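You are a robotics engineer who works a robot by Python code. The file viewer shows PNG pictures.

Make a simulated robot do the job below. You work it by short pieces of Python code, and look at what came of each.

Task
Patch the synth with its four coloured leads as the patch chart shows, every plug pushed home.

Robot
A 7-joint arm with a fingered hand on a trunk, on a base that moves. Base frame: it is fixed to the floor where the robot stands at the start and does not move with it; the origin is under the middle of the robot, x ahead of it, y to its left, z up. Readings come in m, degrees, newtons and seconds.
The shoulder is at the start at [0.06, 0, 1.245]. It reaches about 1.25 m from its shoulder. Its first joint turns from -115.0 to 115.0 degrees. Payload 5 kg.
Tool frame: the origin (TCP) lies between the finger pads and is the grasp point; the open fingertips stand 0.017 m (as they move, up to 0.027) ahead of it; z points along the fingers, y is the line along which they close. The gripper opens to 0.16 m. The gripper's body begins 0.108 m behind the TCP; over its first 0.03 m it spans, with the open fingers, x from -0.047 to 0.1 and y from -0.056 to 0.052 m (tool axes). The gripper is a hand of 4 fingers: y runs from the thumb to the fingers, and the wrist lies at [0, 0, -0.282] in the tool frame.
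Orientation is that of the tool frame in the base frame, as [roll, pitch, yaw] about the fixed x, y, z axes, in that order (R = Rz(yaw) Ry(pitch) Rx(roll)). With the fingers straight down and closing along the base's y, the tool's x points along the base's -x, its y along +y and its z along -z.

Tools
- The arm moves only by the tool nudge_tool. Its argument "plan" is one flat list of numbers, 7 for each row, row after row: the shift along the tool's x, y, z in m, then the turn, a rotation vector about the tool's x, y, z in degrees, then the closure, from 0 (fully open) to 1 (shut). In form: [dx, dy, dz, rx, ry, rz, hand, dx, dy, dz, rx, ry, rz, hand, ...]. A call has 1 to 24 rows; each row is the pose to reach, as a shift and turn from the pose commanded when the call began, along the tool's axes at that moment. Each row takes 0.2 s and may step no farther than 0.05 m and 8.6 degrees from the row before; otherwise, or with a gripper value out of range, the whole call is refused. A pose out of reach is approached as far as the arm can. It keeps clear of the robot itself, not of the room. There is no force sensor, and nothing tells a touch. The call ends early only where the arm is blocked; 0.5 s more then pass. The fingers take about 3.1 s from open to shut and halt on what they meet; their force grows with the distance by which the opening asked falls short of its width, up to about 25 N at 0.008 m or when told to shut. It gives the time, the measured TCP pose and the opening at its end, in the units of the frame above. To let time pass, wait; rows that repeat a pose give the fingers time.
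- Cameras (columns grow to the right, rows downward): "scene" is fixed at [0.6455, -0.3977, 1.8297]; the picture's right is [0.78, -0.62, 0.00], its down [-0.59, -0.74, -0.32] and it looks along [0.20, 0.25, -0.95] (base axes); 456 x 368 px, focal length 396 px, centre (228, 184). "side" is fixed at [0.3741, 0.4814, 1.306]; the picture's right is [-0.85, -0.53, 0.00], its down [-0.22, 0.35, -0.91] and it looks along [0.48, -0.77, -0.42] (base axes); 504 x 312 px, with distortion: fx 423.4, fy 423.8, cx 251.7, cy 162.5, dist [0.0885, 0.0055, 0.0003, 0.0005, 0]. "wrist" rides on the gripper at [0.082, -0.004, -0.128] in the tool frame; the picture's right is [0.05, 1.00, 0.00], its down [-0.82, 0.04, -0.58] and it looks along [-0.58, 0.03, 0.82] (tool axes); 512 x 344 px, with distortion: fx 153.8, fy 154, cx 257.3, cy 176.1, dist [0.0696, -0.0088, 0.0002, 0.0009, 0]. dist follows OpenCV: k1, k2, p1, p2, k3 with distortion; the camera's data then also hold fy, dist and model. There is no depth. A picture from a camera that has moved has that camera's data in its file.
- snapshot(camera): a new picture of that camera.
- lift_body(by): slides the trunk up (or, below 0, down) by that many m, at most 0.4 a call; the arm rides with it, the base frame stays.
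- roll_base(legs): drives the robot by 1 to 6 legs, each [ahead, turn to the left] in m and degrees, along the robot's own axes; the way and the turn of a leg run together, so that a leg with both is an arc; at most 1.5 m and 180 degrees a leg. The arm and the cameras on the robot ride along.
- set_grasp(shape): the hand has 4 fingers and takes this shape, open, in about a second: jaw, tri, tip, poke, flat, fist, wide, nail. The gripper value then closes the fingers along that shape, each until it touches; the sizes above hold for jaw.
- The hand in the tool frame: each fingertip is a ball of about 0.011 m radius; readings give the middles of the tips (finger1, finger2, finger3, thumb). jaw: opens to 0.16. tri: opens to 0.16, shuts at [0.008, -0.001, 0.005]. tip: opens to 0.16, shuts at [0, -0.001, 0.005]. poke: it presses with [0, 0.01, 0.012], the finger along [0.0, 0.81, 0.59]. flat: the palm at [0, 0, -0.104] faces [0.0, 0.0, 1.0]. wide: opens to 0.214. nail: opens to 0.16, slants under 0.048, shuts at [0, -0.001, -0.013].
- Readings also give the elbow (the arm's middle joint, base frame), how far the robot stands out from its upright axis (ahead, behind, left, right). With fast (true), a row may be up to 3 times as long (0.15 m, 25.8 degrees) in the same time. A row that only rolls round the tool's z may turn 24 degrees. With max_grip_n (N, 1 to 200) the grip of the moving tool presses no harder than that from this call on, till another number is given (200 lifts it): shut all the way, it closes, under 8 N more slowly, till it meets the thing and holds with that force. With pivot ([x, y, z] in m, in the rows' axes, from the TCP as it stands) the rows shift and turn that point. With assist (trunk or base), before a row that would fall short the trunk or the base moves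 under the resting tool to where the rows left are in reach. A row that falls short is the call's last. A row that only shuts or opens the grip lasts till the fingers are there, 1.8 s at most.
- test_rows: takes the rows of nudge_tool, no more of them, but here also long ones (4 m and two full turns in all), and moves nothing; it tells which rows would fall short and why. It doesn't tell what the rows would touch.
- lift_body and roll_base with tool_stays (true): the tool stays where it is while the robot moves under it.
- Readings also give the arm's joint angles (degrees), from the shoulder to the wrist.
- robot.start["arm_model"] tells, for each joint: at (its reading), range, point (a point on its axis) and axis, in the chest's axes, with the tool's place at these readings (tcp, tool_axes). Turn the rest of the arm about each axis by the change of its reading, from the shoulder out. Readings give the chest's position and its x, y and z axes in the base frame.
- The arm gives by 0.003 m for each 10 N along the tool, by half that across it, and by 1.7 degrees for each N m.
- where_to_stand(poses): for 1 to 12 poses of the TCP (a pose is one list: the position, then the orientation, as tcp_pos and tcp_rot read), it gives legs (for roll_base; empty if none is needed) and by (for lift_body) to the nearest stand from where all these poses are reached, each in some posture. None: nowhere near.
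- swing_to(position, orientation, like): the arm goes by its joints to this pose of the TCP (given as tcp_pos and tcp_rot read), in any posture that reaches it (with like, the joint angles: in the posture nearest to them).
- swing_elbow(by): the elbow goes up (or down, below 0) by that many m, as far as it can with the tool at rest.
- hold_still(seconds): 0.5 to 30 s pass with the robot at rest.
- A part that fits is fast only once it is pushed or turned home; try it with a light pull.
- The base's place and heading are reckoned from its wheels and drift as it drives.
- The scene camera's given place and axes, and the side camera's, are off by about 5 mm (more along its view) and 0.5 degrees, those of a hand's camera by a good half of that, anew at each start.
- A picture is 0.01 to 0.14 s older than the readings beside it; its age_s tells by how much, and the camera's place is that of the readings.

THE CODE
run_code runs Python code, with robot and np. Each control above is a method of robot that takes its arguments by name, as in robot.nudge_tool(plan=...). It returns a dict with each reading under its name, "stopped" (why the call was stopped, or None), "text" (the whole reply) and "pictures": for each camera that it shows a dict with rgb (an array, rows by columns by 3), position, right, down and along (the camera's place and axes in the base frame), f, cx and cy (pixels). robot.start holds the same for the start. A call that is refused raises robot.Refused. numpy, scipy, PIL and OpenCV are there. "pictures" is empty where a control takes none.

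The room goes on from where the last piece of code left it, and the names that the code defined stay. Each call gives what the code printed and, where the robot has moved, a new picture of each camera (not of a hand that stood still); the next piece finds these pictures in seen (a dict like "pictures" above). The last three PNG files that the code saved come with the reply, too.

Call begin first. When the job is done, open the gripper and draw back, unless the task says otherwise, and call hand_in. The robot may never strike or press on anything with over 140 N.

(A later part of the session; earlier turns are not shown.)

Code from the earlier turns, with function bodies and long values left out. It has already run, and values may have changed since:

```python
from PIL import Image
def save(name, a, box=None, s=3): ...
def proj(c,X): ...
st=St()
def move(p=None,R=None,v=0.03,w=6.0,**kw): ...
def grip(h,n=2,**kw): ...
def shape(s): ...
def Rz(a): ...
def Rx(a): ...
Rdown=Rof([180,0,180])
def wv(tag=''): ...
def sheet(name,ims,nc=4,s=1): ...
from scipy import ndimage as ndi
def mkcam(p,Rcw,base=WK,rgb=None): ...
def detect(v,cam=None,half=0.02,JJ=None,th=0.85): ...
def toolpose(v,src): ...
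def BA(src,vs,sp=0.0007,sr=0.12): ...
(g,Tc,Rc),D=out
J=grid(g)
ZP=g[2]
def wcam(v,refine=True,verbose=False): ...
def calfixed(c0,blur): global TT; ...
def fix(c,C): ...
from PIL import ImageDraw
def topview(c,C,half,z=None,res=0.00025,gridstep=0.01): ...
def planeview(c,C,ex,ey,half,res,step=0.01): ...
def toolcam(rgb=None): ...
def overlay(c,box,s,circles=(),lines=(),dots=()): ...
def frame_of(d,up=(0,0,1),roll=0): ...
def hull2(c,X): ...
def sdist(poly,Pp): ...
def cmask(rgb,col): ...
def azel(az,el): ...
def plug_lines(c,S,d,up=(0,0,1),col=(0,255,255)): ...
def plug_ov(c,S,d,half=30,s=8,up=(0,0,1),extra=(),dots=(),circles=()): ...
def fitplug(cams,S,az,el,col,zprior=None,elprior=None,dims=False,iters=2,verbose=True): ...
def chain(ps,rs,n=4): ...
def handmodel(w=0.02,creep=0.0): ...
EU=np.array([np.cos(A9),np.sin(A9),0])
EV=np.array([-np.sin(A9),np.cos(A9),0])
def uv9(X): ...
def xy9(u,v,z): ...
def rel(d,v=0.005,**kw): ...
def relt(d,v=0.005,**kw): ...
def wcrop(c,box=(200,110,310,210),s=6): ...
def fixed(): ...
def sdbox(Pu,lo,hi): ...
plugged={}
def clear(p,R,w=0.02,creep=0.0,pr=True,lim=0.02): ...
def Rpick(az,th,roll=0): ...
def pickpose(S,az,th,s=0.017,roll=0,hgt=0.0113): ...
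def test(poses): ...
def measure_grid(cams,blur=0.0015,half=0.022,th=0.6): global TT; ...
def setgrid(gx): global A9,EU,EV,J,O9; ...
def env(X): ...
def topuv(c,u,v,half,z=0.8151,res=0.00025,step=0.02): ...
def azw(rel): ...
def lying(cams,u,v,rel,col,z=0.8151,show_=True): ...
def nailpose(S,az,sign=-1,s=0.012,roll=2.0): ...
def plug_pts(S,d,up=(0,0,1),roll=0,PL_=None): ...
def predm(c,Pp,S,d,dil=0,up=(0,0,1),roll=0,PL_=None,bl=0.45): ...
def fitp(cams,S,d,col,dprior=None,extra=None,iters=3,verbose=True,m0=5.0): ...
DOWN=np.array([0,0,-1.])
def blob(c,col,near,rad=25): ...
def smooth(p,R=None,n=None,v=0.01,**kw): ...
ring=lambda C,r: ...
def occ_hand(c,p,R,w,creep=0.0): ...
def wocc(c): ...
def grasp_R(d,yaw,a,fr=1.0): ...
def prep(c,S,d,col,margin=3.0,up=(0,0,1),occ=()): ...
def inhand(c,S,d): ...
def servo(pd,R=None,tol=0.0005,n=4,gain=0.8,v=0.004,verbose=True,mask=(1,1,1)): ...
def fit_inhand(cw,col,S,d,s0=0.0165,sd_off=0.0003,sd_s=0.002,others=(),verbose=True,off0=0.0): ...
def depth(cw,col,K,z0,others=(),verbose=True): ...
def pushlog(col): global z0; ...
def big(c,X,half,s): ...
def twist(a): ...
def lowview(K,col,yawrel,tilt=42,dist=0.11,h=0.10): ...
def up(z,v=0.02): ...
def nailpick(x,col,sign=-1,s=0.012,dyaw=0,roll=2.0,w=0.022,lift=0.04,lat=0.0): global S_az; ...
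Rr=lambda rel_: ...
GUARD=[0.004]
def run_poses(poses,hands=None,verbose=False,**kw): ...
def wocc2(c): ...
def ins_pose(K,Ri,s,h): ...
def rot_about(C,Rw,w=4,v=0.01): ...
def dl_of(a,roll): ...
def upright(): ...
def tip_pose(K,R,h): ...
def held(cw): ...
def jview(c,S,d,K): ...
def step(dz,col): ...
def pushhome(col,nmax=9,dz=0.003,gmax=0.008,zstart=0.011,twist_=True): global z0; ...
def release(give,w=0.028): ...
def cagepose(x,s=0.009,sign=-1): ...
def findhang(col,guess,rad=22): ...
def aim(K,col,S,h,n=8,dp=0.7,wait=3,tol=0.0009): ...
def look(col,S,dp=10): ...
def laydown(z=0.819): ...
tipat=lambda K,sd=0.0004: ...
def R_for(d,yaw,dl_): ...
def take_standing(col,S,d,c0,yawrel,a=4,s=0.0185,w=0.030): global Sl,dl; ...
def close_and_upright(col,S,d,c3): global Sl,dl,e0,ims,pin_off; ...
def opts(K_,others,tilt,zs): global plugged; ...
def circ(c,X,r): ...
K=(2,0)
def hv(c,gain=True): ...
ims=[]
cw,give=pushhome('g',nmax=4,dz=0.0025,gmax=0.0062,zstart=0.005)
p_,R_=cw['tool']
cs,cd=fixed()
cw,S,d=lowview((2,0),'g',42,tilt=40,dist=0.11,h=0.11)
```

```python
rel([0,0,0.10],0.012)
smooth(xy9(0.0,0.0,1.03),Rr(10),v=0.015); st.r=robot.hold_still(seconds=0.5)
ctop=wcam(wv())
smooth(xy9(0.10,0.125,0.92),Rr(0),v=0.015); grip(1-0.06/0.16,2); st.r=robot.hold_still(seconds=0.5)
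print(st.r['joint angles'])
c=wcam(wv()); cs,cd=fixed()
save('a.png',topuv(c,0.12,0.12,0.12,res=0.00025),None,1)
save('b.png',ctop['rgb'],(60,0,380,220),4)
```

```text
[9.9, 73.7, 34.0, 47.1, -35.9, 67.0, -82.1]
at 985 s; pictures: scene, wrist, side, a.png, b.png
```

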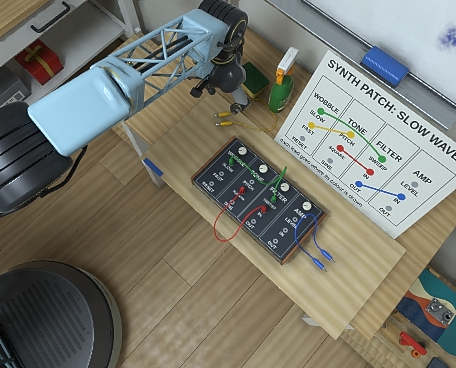

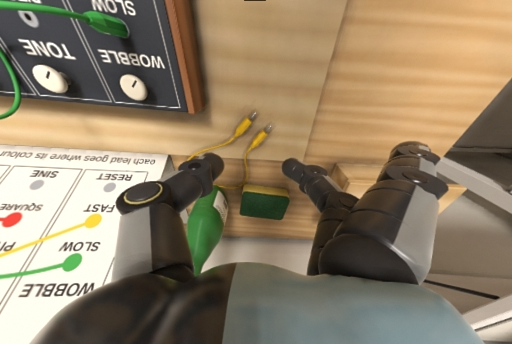

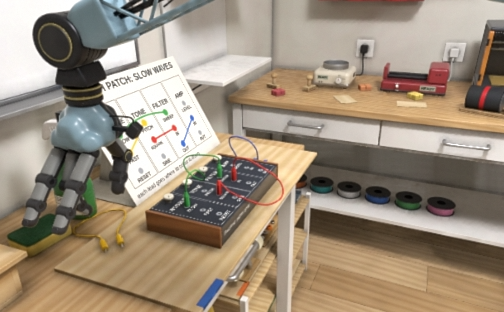

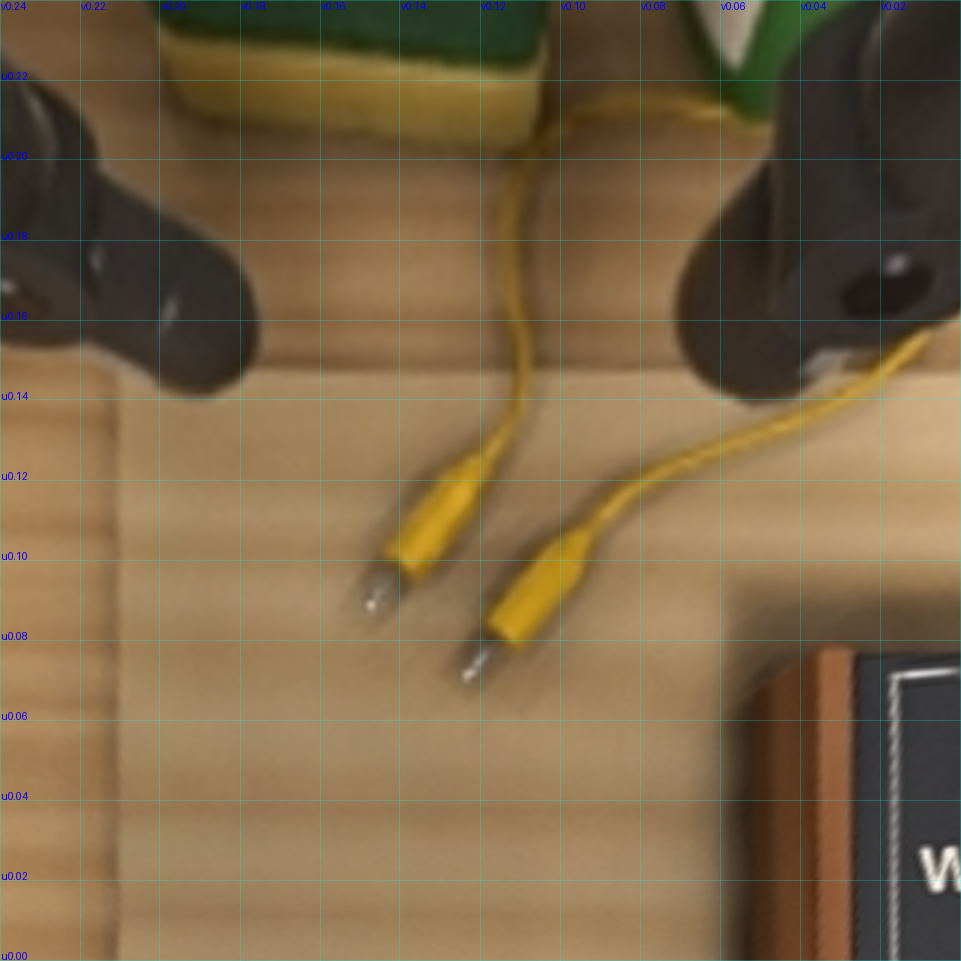

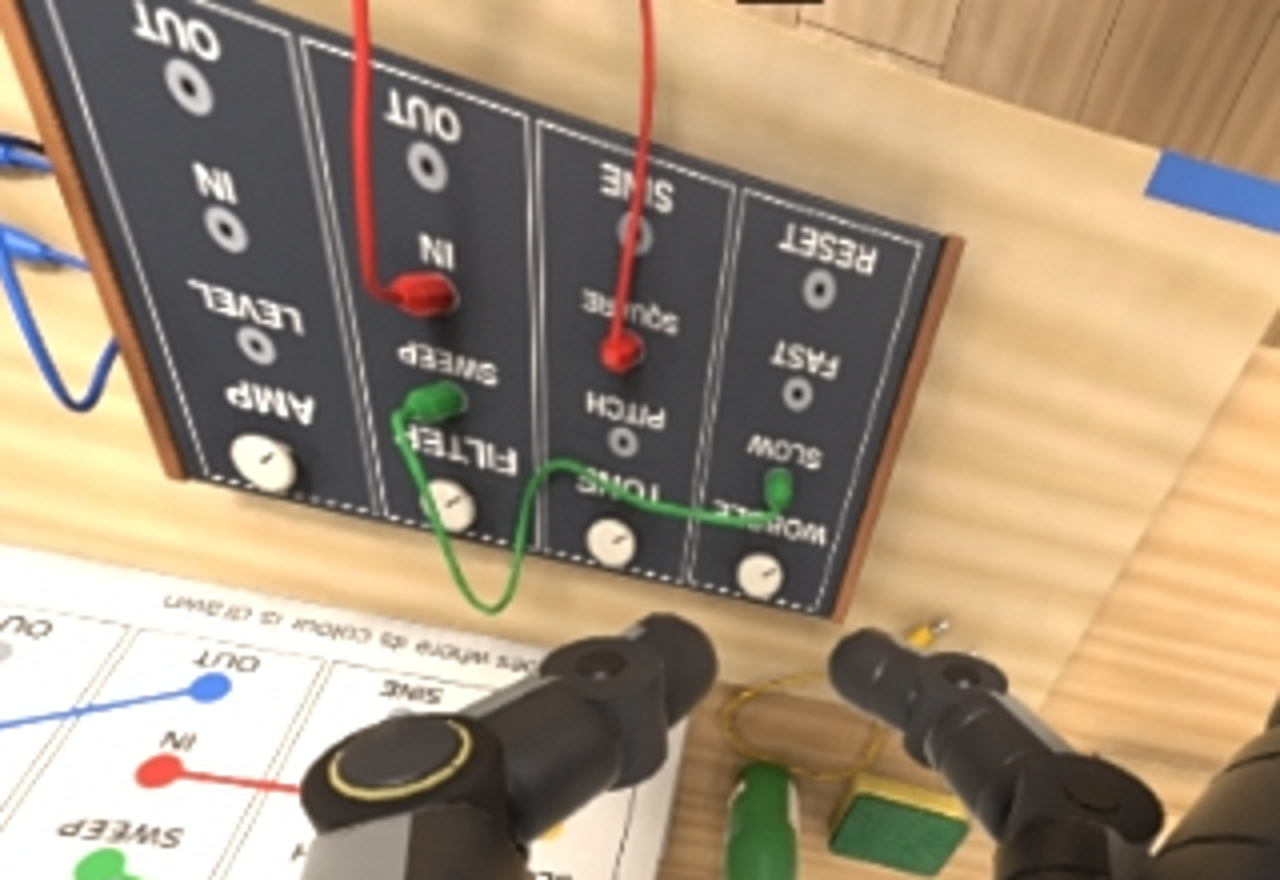

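```python
def carve(cams,col,ur,vr,zr,res=0.0015,th=0.12):
    U,V,Z=np.meshgrid(np.arange(*ur,res),np.arange(*vr,res),np.arange(*zr,res),indexing='ij')
    X=J[(0,0)]*[1,1,0]+U[...,None]*EU+V[...,None]*EV+Z[...,None]*np.array([0,0,1.]); X=X.reshape(-1,3); sc=np.ones(len(X))
    for c_ in cams:
        m=ndi.maximum_filter(cmask(c_['rgb'],col),2); P=proj(c_,X); val=ndi.map_coordinates(m,[P[:,1]+0.5,P[:,0]+0.5],order=1,cval=1.0); sc=np.minimum(sc,val)
    k=sc>th; return np.c_[U.ravel()[k],V.ravel()[k],Z.ravel()[k],sc[k]]
def plotpts(P,name,ur,vr,zr,s=3000):
    W=int((vr[1]-vr[0])*s); H1=int((ur[1]-ur[0])*s); H2=int((zr[1]-zr[0])*s); im=Image.new('RGB',(W,H1+H2),'white'); d=ImageDraw.Draw(im)
    for v in np.arange(np.ceil(vr[0]/0.02)*0.02,vr[1],0.02): d.line([((vr[1]-v)*s,0),((vr[1]-v)*s,H1+H2)],fill=(220,220,220)); d.text(((vr[1]-v)*s,0),'%.2f'%v,fill='blue')
    for u in np.arange(np.ceil(ur[0]/0.02)*0.02,ur[1],0.02): d.line([(0,(ur[1]-u)*s),(W,(ur[1]-u)*s)],fill=(220,220,220)); d.text((0,(ur[1]-u)*s),'u%.2f'%u,fill='blue')
    for z in np.arange(np.ceil(zr[0]/0.02)*0.02,zr[1],0.02): d.line([(0,H1+(zr[1]-z)*s),(W,H1+(zr[1]-z)*s)],fill=(220,220,220)); d.text((0,H1+(zr[1]-z)*s),'z%.2f'%z,fill='blue')
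    d.line([(0,H1),(W,H1)],fill='black')
    for k in J: 
        u,v,_=uv9(J[k]); d.ellipse([(vr[1]-v-0.006)*s,(ur[1]-u-0.006)*s,(vr[1]-v+0.006)*s,(ur[1]-u+0.006)*s],outline='red')
    for cc in range(4):
        u,v=0.042,-0.074*cc; d.ellipse([(vr[1]-v-0.009)*s,(ur[1]-u-0.009)*s,(vr[1]-v+0.009)*s,(ur[1]-u+0.009)*s],outline='orange')
    for u,v,z,_ in P:
        t=int(255*np.clip((z-zr[0])/(zr[1]-zr[0]),0,1)); d.rectangle([(vr[1]-v)*s-1,(ur[1]-u)*s-1,(vr[1]-v)*s+1,(ur[1]-u)*s+1],fill=(t,100,255-t)); d.rectangle([(vr[1]-v)*s-1,H1+(zr[1]-z)*s-1,(vr[1]-v)*s+1,H1+(zr[1]-z)*s+1],fill=(0,120,0))
    im.save(name)
rg=((-0.05,0.13),(-0.18,0.03),(0.85,0.95))
P=carve([ctop,cs,cd],'g',*rg,th=0.05); print(len(P)); plotpts(P,'a.png',*rg)
```

```text
38001
at 985 s; pictures: a.png
```

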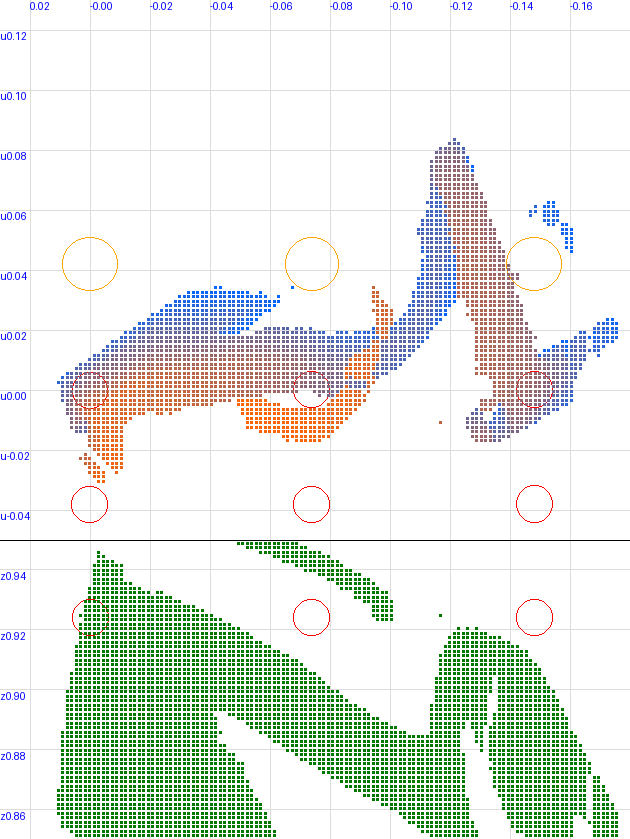

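```python
def smask(rgb,col):
    a=rgb.astype(np.float32); R,G,B=a[...,0],a[...,1],a[...,2]; s=R+G+B+40
    if col=='g': m=(G-np.maximum(R,B))/s
    if col=='r': m=(R-G-1.2*np.maximum(G-B,0))/s
    if col=='b': m=(B-np.maximum(R,G))/s-0.04
    if col=='y': m=((G-B)-1.0*np.maximum(R-G,0))/s-0.08
    return m
def carve(cams,col,ur,vr,zr,res=0.0015,th=0.02):
    U,V,Z=np.meshgrid(np.arange(*ur,res),np.arange(*vr,res),np.arange(*zr,res),indexing='ij')
    X=J[(0,0)]*[1,1,0]+U[...,None]*EU+V[...,None]*EV+Z[...,None]*np.array([0,0,1.]); X=X.reshape(-1,3); sc=np.ones(len(X))
    for c_ in cams:
        m=smask(c_['rgb'],col); P=proj(c_,X); val=ndi.map_coordinates(m,[P[:,1],P[:,0]],order=1,cval=1.0); sc=np.minimum(sc,val)
    k=sc>th; return np.c_[U.ravel()[k],V.ravel()[k],Z.ravel()[k],sc[k]]
P=carve([ctop,cs,cd],'g',*rg,th=0.005); print(len(P)); plotpts(P,'a.png',*rg)
```

```text
23743
at 985 s; pictures: a.png
```

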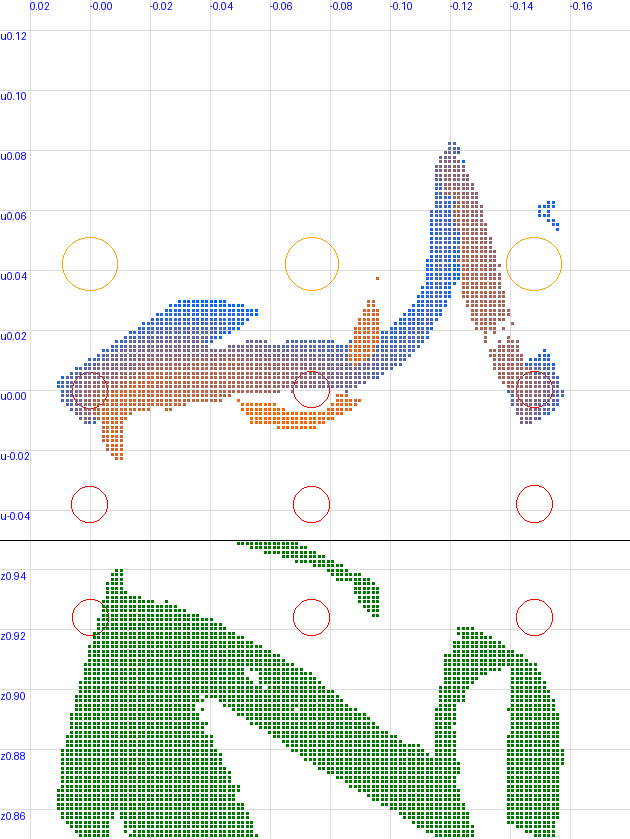

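```python
xa=lying([c],0.098,0.139,146,'y'); xb=lying([c],0.082,0.114,138,'y')
xa2=lying([c,cs,cd],0.098,0.139,146,'y'); xb2=lying([c,cs,cd],0.082,0.114,138,'y')
def mk(c_,X,half,s,col):
    c2=dict(c_); m=(cmask(c_['rgb'],col)*255).astype(np.uint8); c2['rgb']=np.dstack([m]*3); return big(c2,X,half,s)
Xm=xy9(0.10,0.115,0.815)
sheet('a.png',[plug_ov(cc,xa[:3],azel(xa[3],0),30,8,extra=plug_lines(cc,xb[:3],azel(xb[3],0))) for cc in (c,cs,cd)]+[mk(cc,Xm,30,8,'y') for cc in (c,cs,cd)],3)
for sg in (1,-1):
    for x_ in (xa,xb): p,R=cagepose(x_,0.01,sg); clear(p,R,0.004,1,lim=0.03)
```

```text
y S [0.9697 0.0536 0.8151] az,el,dil [150.9093   0.0094  -0.9924] [] rms 0.174
   uv [0.0991 0.1389 0.8151] rel 142.42768864503938
y S [0.9559 0.0268 0.8151] az,el,dil [148.538    0.0177  -0.8928] [] rms 0.147
   uv [0.0815 0.1144 0.8151] rel 140.0564007869581
y S [0.9697 0.0536 0.8152] az,el,dil [150.9152   0.0486  -0.9565] [] rms 0.178
   uv [0.0991 0.1389 0.8152] rel 142.43362110415964
y S [0.956  0.0268 0.8152] az,el,dil [148.3292   0.1197  -0.8888] [] rms 0.176
   uv [0.0816 0.1144 0.8152] rel 139.8476351004932
{'thumbtip': (4.8, 'board'), 'fingtip': (4.8, 'board'), 'thumb': (20.1, 'board'), 'fing': (17.6, 'board'), 'idle1': (11.8, 'bench'), 'idle3': (4.5, 'sponge')}
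{'thumbtip': (4.8, 'board'), 'fingtip': (4.8, 'board'), 'thumb': (11.5, 'synth'), 'fing': (17.6, 'board'), 'idle1': (6.8, 'board'), 'idle3': (11.8, 'bench')}
{'thumbtip': (4.8, 'board'), 'fingtip': (4.8, 'board'), 'thumb': (20.1, 'board'), 'fing': (17.6, 'board'), 'idle1': (-3.7, 'synth'), 'idle3': (6.8, 'board'), 'cam': (-1.1, 'bottle')}
{'thumbtip': (4.8, 'board'), 'fingtip': (4.8, 'board'), 'thumb': (20.1, 'board'), 'fing': (15.3, 'synth'), 'idle1': (-25.4, 'synth'), 'idle3': (-5.3, 'synth'), 'cam': (19.2, 'bottle')}
at 985 s; pictures: a.png
```

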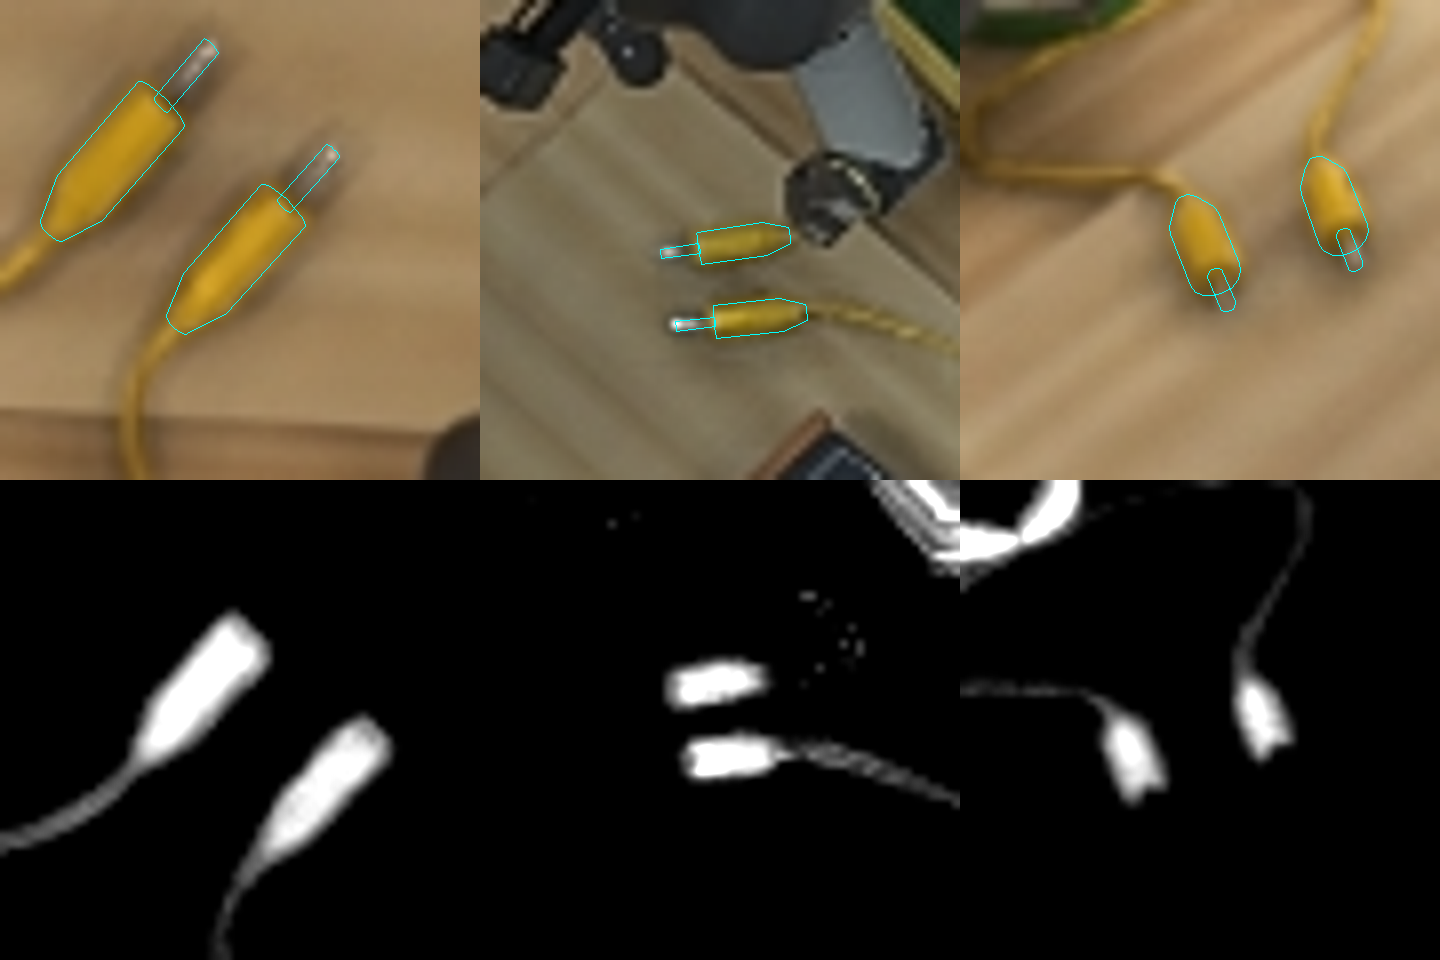

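```python
print(st.r['shape'])
p,R=cagepose(xb2,0.010,+1)
smooth(p+[0,0,0.07],R,v=0.012); grip(0.975,2,max_grip_n=200); print(st.r['gripper_width'],st.r['fingertips'])
move(p+[0,0,0.02],R,v=0.008); st.r=robot.hold_still(seconds=0.5)
c1=wcam(wv()); err=c1['tool'][0]-st.p; print('err',err*1000,c1['n'])
move(p-err,R,v=0.004); st.r=robot.hold_still(seconds=0.5); c2=wcam(wv())
grip(1.0,1,max_grip_n=4); c3=wcam(wv()); print(st.r['gripper_width'],st.r['fingertips'])
sheet('a.png',[wcrop(cc,(200,120,310,220),5) for cc in (c1,c2,c3)],3)
```

```text
tip
0.003 [[0.0295, 0.1198, -0.0106], [0.0, 0.0116, 0.006], [-0.0299, 0.1223, -0.0121], [-0.0001, -0.015, 0.0044]]
err [0.6474 0.2436 0.1322] 2
0.0019 [[0.0298, 0.1182, -0.0084], [-0.0008, 0.009, 0.0051], [-0.0298, 0.1186, -0.0102], [0.0001, -0.0121, 0.0039]]
at 996 s; pictures: scene, wrist, side, a.png
```

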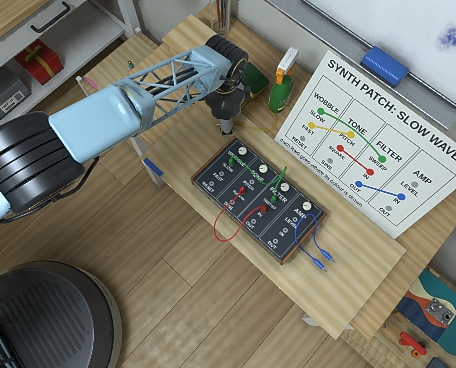

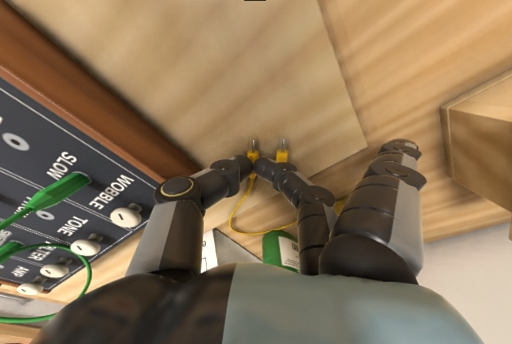

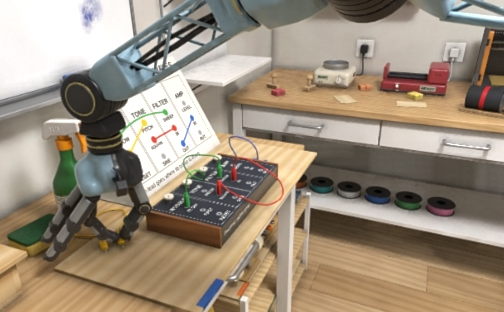

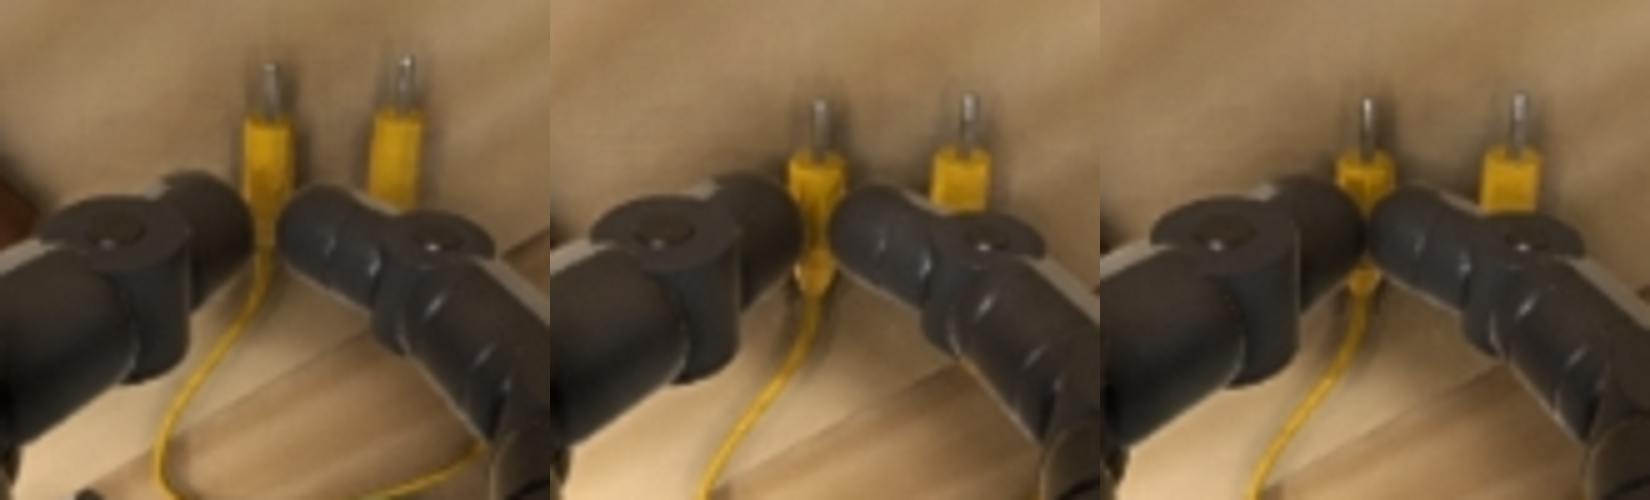

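```python
GUARD[0]=0
dv=0.078*azel(g[3]+146,0)
clear(st.p+dv,st.R,0.004,1,lim=0.03)
rel(dv*0.25,0.003); c1=wcam(wv()); rel(dv*0.75,0.004); c2=wcam(wv())
grip(0.87,2,max_grip_n=200); rel([0,0,0.07],0.01); GUARD[0]=0.004
st.r=robot.hold_still(seconds=0.5); c=wcam(wv())
sheet('a.png',[wcrop(cc,(200,120,310,220),5) for cc in (c1,c2,c)],3)
save('b.png',topuv(c,0.09,0.12,0.12,res=0.0003),None,1)
```

```text
{'thumbtip': (4.7, 'board'), 'fingtip': (4.7, 'board'), 'thumb': (20.0, 'board'), 'fing': (17.5, 'board'), 'idle1': (11.7, 'bench'), 'idle3': (6.7, 'board')}
at 1007 s; pictures: scene, wrist, side, a.png, b.png
```

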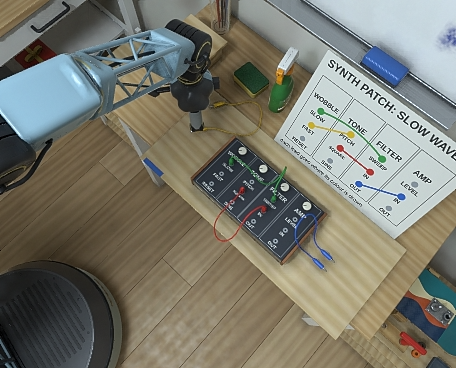

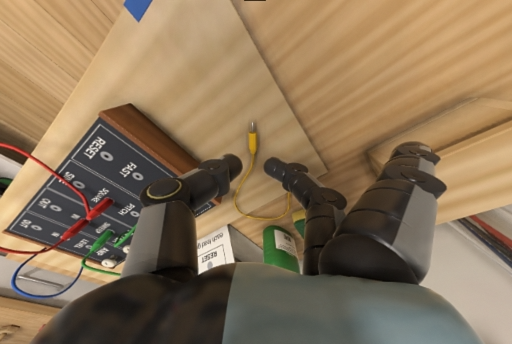

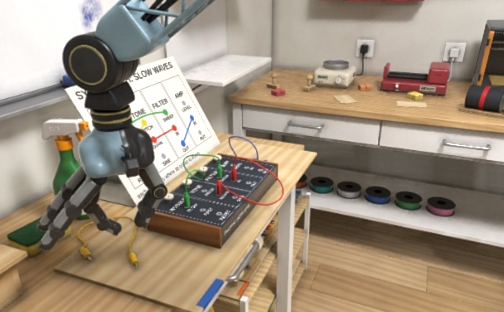

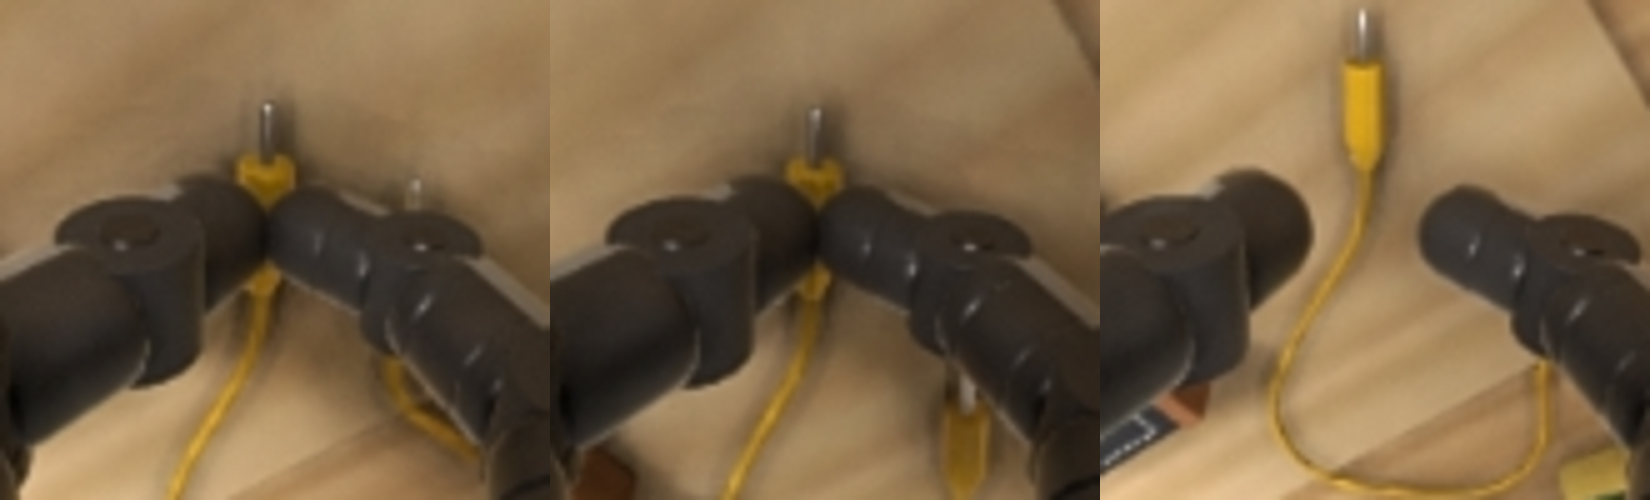

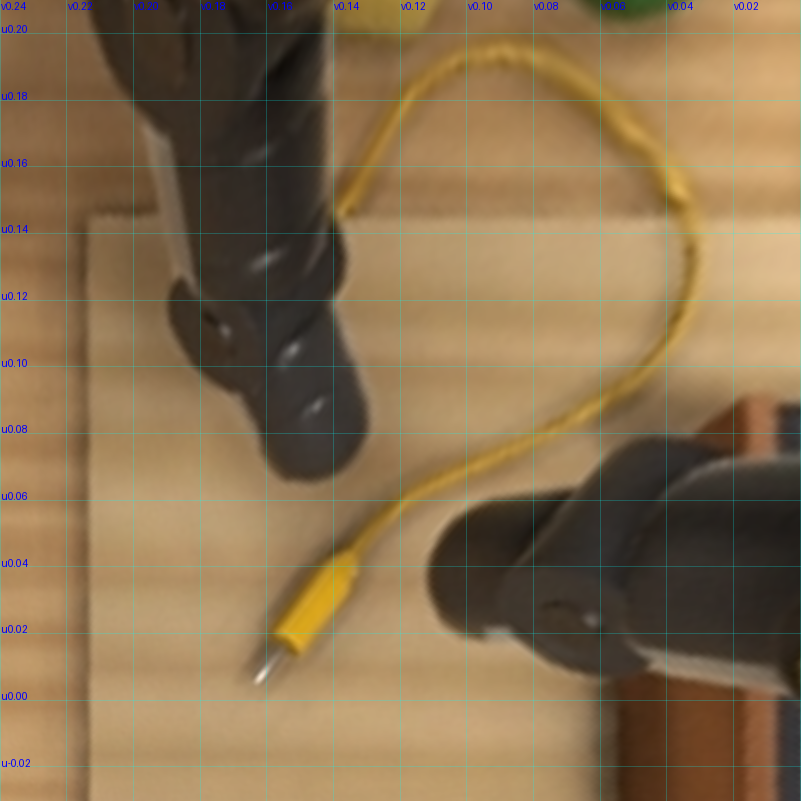

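```python
xb=lying([c],0.017,0.154,143,'y')
rel([0,0,0.05],0.012); shape('nail'); grip(1-0.05/0.16,2,max_grip_n=200); st.r=robot.hold_still(seconds=0.5)
c=wcam(wv()); cs,cd=fixed()
xb=lying([c,cd],0.017,0.154,143,'y')
save('a.png',topuv(cd,0.07,0.14,0.12,res=0.0003),None,1); save('b.png',topuv(c,0.07,0.14,0.12,res=0.0003),None,1)
S_az=xb[3]; p,R=nailpose(xb[:3],xb[3],+1); print(uv9(p),[uv9(p+R@np.array(q)) for q in ((0.03,0.124,-0.014),(-0.03,0.124,-0.014),(-0.03,0.1,0.002),(0,0.05,-0.03),(0,-0.06,-0.04))])
```

```text
y S [0.8866 0.0566 0.8151] az,el,dil [151.5262   0.0354  -1.0623] [] rms 0.168
   uv [0.0174 0.1541 0.8151] rel 143.04458217958285
y S [0.887  0.0558 0.8152] az,el,dil [151.8175   0.0423  -1.2523] [] rms 0.182
   uv [0.0176 0.1532 0.8152] rel 143.33594626820963
[0.0273 0.146  0.8093] [array([0.0769, 0.263 , 0.8276]), array([0.125 , 0.2272, 0.8276]), array([0.111 , 0.2084, 0.8108]), array([0.0565, 0.1853, 0.841 ]), array([-0.0094,  0.0968,  0.8472])]
at 1016 s; pictures: scene, wrist, side, a.png, b.png
```

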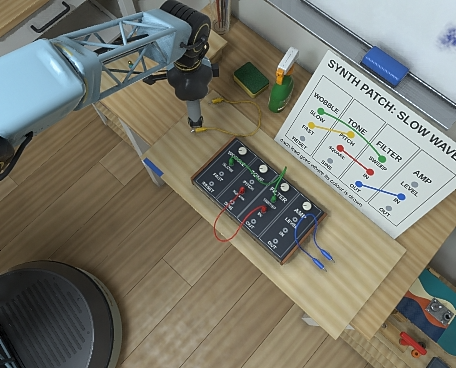

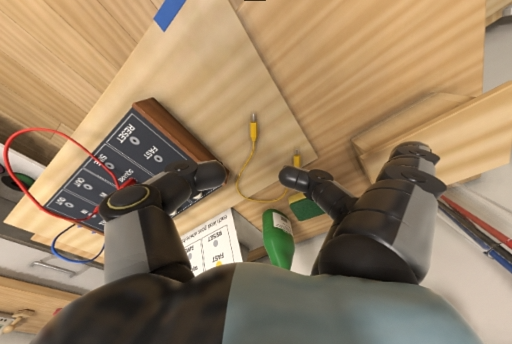

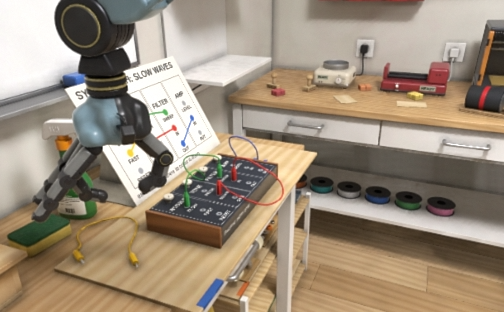

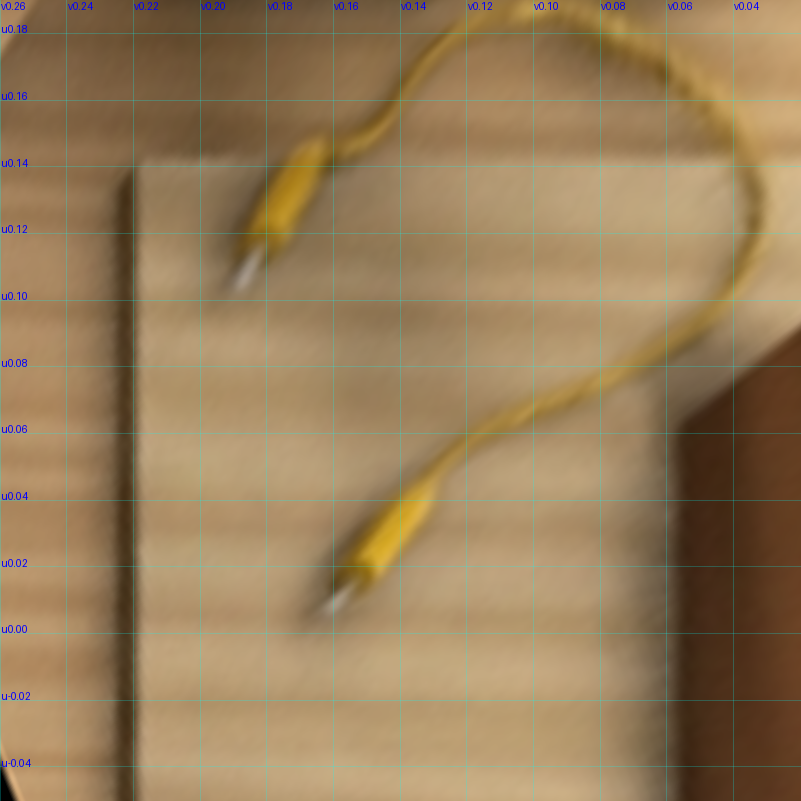

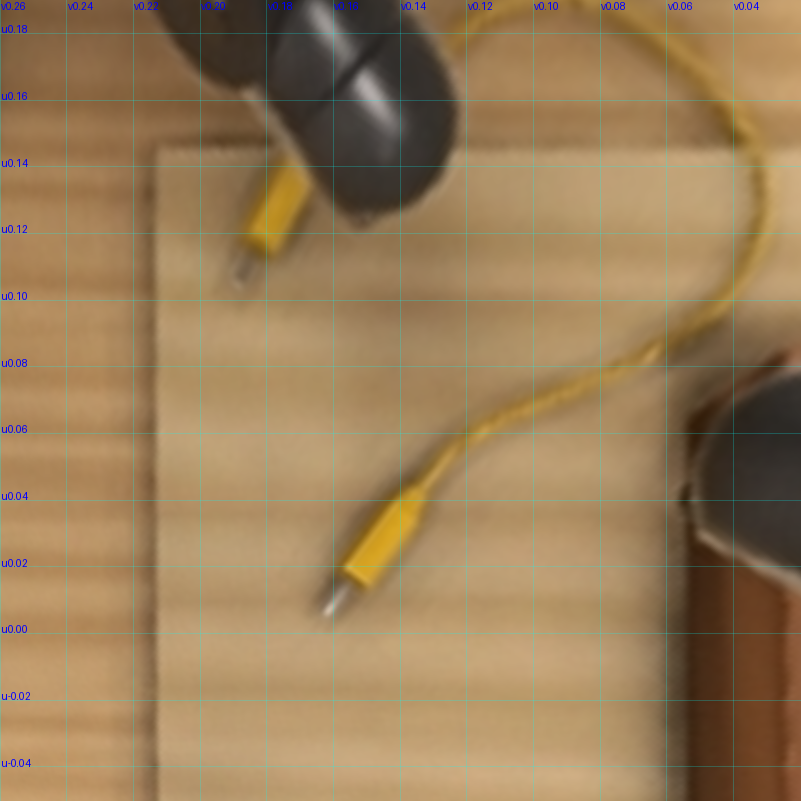

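```python
nailpick(xb,'y',sign=+1,s=0.012,roll=3.0,lift=0.04)
```

```text
err [ 0.8583 -0.2582 -1.4868] n 2
down [0.0189 0.2726 0.9329]
0.0053 [[0.03, 0.1185, -0.0107], [0.0001, 0.011, -0.0119], [-0.0294, 0.119, -0.0094], [-0.0001, -0.0156, -0.0142]]
0.0034 [[0.0301, 0.1013, 0.002], [0.0001, 0.011, -0.0119], [-0.0298, 0.1014, 0.0011], [-0.0001, -0.0156, -0.0142]]
at 1027 s; pictures: scene, wrist, side, a.png
```

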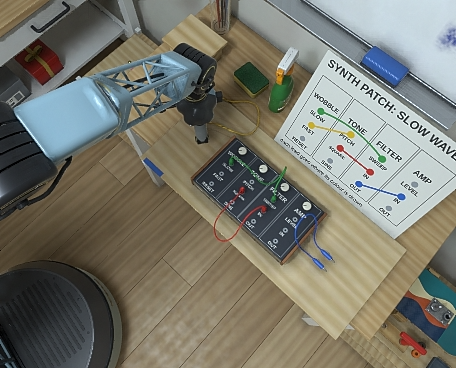

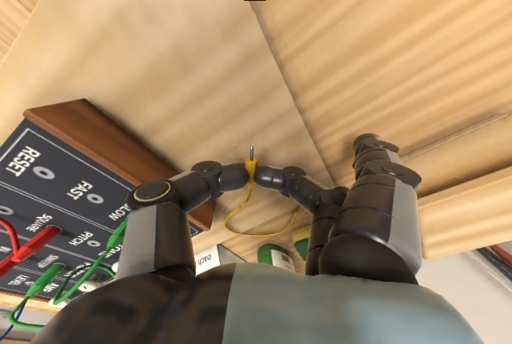

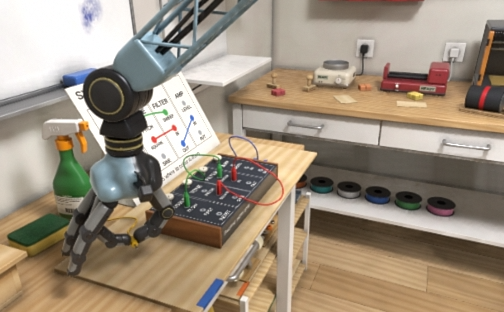

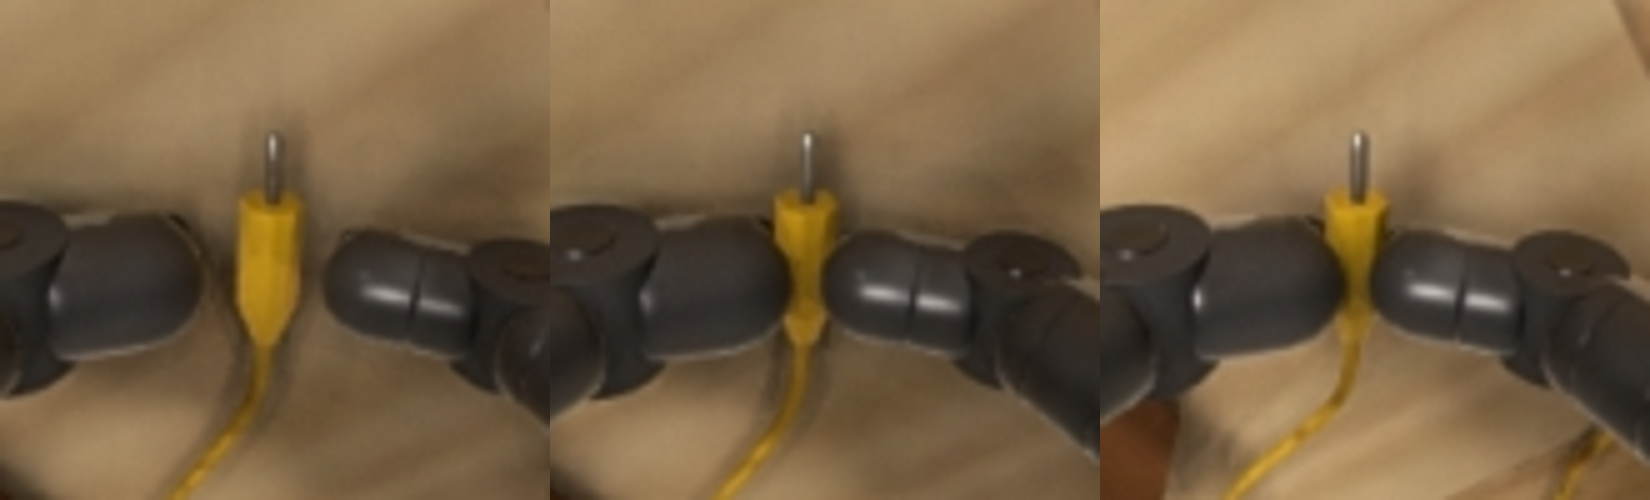

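```python
R0=st.R.copy()
print(test([(xy9(0.06,0.15,1.10),R0),(xy9(0.05,0.14,1.29),Rr(-20)),(xy9(-0.06,0.0,1.25),Rr(-20))])[:200])
smooth(xy9(0.06,0.15,1.08),R0,v=0.012)
smooth(xy9(0.07,0.15,1.19),R0,v=0.008)
smooth(xy9(0.04,0.14,1.29),R0,v=0.008); st.r=robot.hold_still(seconds=3)
print(st.r['joint angles'],st.r['gripper_width'])
```

```text
every row is in reach
fingertips at the last pose, as now bent (base frame): [[0.824, -0.002, 1.248], [0.835, -0.097, 1.262], [0.883, -0.014, 1.249], [0.83, -0.123, 1.264]]
[12.4, 48.0, 35.0, 50.3, -22.9, 85.5, -48.1] 0.0033
at 1044 s; pictures: scene, wrist, side
```

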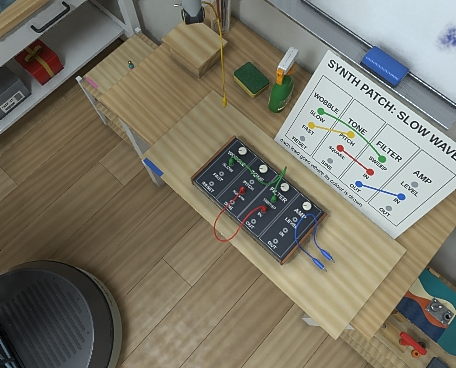

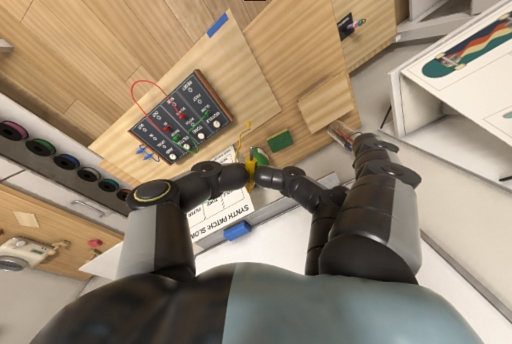

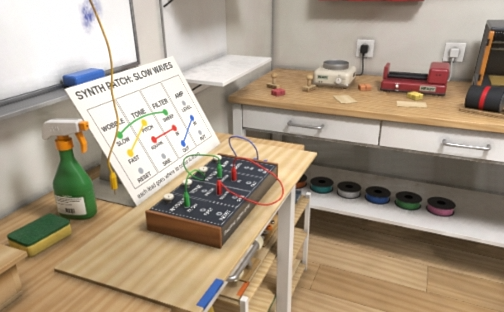

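```python
Ry_=Rz(g[3]-150)@Rx(3.0)@Rdown
print(test([(xy9(0.03,0.13,1.29),Rz(g[3]-90)@Rx(3.0)@Rdown),(xy9(0.0,0.10,1.29),Ry_),(xy9(0.0,0.02,1.24),Ry_),(xy9(0.06,0.16,0.82),Ry_)])[:200])
clear(xy9(0.06,0.16,0.819),Ry_,0.008,1,lim=0.03); clear(xy9(0.06,0.16,0.819),Ry_,0.024,0,lim=0.03)
smooth(xy9(0.0,0.11,1.295),Ry_,n=45); st.r=robot.hold_still(seconds=4)
print(st.r['joint angles'],st.r['gripper_width'])
S,d,cs,cd=findhang('y',st.p-0.045*azel(g[3]+30,0)-[0,0,0.36])
hang=st.p-S; print(hang)
sheet('a.png',[plug_ov(cs,S,d,30,8),plug_ov(cd,S,d,30,8)],2)
```

```text
every row is in reach
fingertips at the last pose, as now bent (base frame): [[1.015, 0.008, 0.823], [0.935, 0.06, 0.832], [0.967, -0.028, 0.823], [0.918, 0.082, 0.833]]
{'thumbtip': (-7.6, 'board'), 'fingtip': (-6.0, 'board'), 'thumb': (6.9, 'board'), 'fing': (7.6, 'board'), 'idle1': (0.2, 'board'), 'idle3': (0.2, 'board')}
{'thumbtip': (-8.1, 'board'), 'fingtip': (-5.6, 'board'), 'thumb': (6.5, 'board'), 'fing': (8.0, 'board'), 'idle1': (19.7, 'board'), 'idle3': (9.0, 'synth')}
[5.2, 39.0, 12.9, 60.8, -10.8, 79.2, 57.9] 0.0033
blob [-0.0484  0.0845  0.9386] [array([-0.7,  1.9]), array([-2.7, -0.9])]
y S [ 0.8339 -0.0244  0.9365] uv [-0.0467  0.0817  0.9365] d [ 0.001   0.0011 -1.    ] dil [-0.37  0.01] rms 0.186
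[0.0421 0.0349 0.3585]
at 1058 s; pictures: scene, wrist, side, a.png
```

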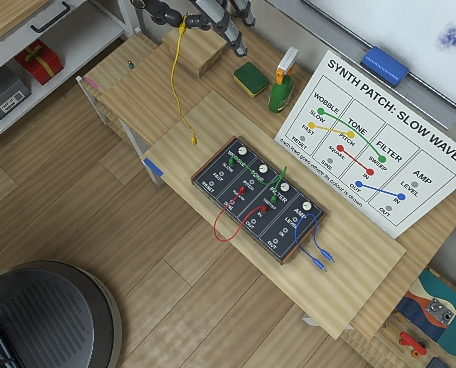

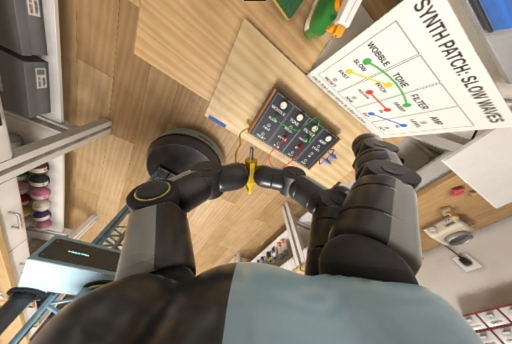

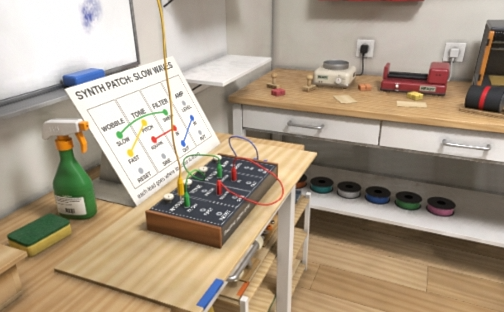

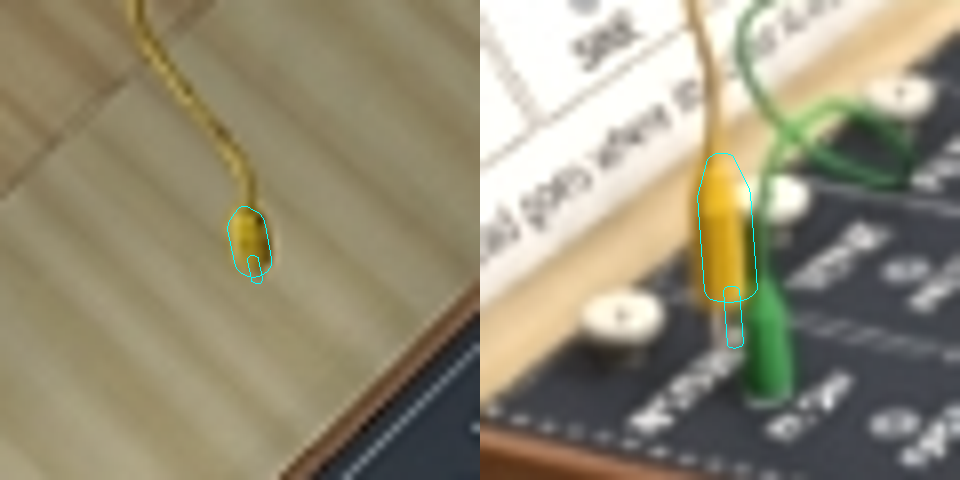

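```python
def cmask(rgb,col):
    a=rgb.astype(np.float32); R,G,B=a[...,0],a[...,1],a[...,2]; s=R+G+B+40
    if col=='r': m=((R-G)-0.7*np.maximum(G-B,0))/s; lo,hi=0.03,0.33
    if col=='g': m=((G-R)+0.35*(G-B))/s; lo,hi=0.02,0.30
    if col=='b': m=(B-R)/s; lo,hi=0.0,0.32
    if col=='y': m=((np.minimum(R,G)-B)-1.0*np.maximum(R-G,0))/s; lo,hi=0.045,0.18
    return np.clip((m-lo)/(hi-lo),0,1)
S,d=fitp([cs,cd],S,DOWN,'y',dprior=(DOWN,1)); hang=st.p-S
K=(0,1)
smooth(np.r_[(J[K]+hang)[:2],st.p[2]],n=16); smooth(J[K]+[0,0,0.034]+hang,n=10); st.r=robot.hold_still(seconds=3)
S,d,cs,cd=findhang('y',J[K]+[0,0,0.048],rad=16)
S,d,cs,cd=aim(K,'y',S,0.003)
sheet('a.png',[plug_ov(cs,S,d,20,12,extra=[ring(J[K],0.006)]),plug_ov(cd,S,d,20,12,extra=[ring(J[K],0.006)])],2)
```

```text
y S [ 0.8335 -0.0237  0.9353] uv [-0.047   0.0825  0.9353] d [-0.0399 -0.0231 -0.9989] dil [-0.12 -0.2 ] rms 0.15
blob [-0.0395  0.0063  0.9   ] [array([-0.1,  0.2]), array([-0.3, -0.1])]
y S [ 0.8516 -0.0989  0.8896] uv [-0.0402  0.0054  0.8896] d [ 0.025   0.0009 -0.9997] dil [ 0.07 -0.53] rms 0.116
tip-jack [-2.8  5.1 21.3] [ 0.016  0.007 -1.   ] [0.8986, -0.0696, 1.2478]
tip-jack [-0.8 -0.9  2.8] [-0.003 -0.003 -1.   ] [0.901, -0.075, 1.2291]
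tip-jack [ 0.8 -2.2  4.6] [ 0.001 -0.002 -1.   ] [0.9009, -0.0741, 1.23]
tip-jack [ 0.4 -1.4  1.7] [-0.008  0.    -1.   ] [0.9006, -0.0716, 1.2286]
tip-jack [ 0.8 -0.1 10.1] [ 0.003  0.001 -1.   ] [0.8993, -0.072, 1.2291]
tip-jack [ 1.  -0.4 10. ] [ 0.006 -0.001 -1.   ] [0.8994, -0.0706, 1.222]
tip-jack [ 0.4 -4.5 -1.6] [ 0.014  0.025 -1.   ] [0.8992, -0.0709, 1.2161]
tip-jack [-0.9 -1.1 -1. ] [ 0.003  0.004 -1.   ] [0.8987, -0.0669, 1.219]
at 1105 s; pictures: scene, wrist, side, a.png
```

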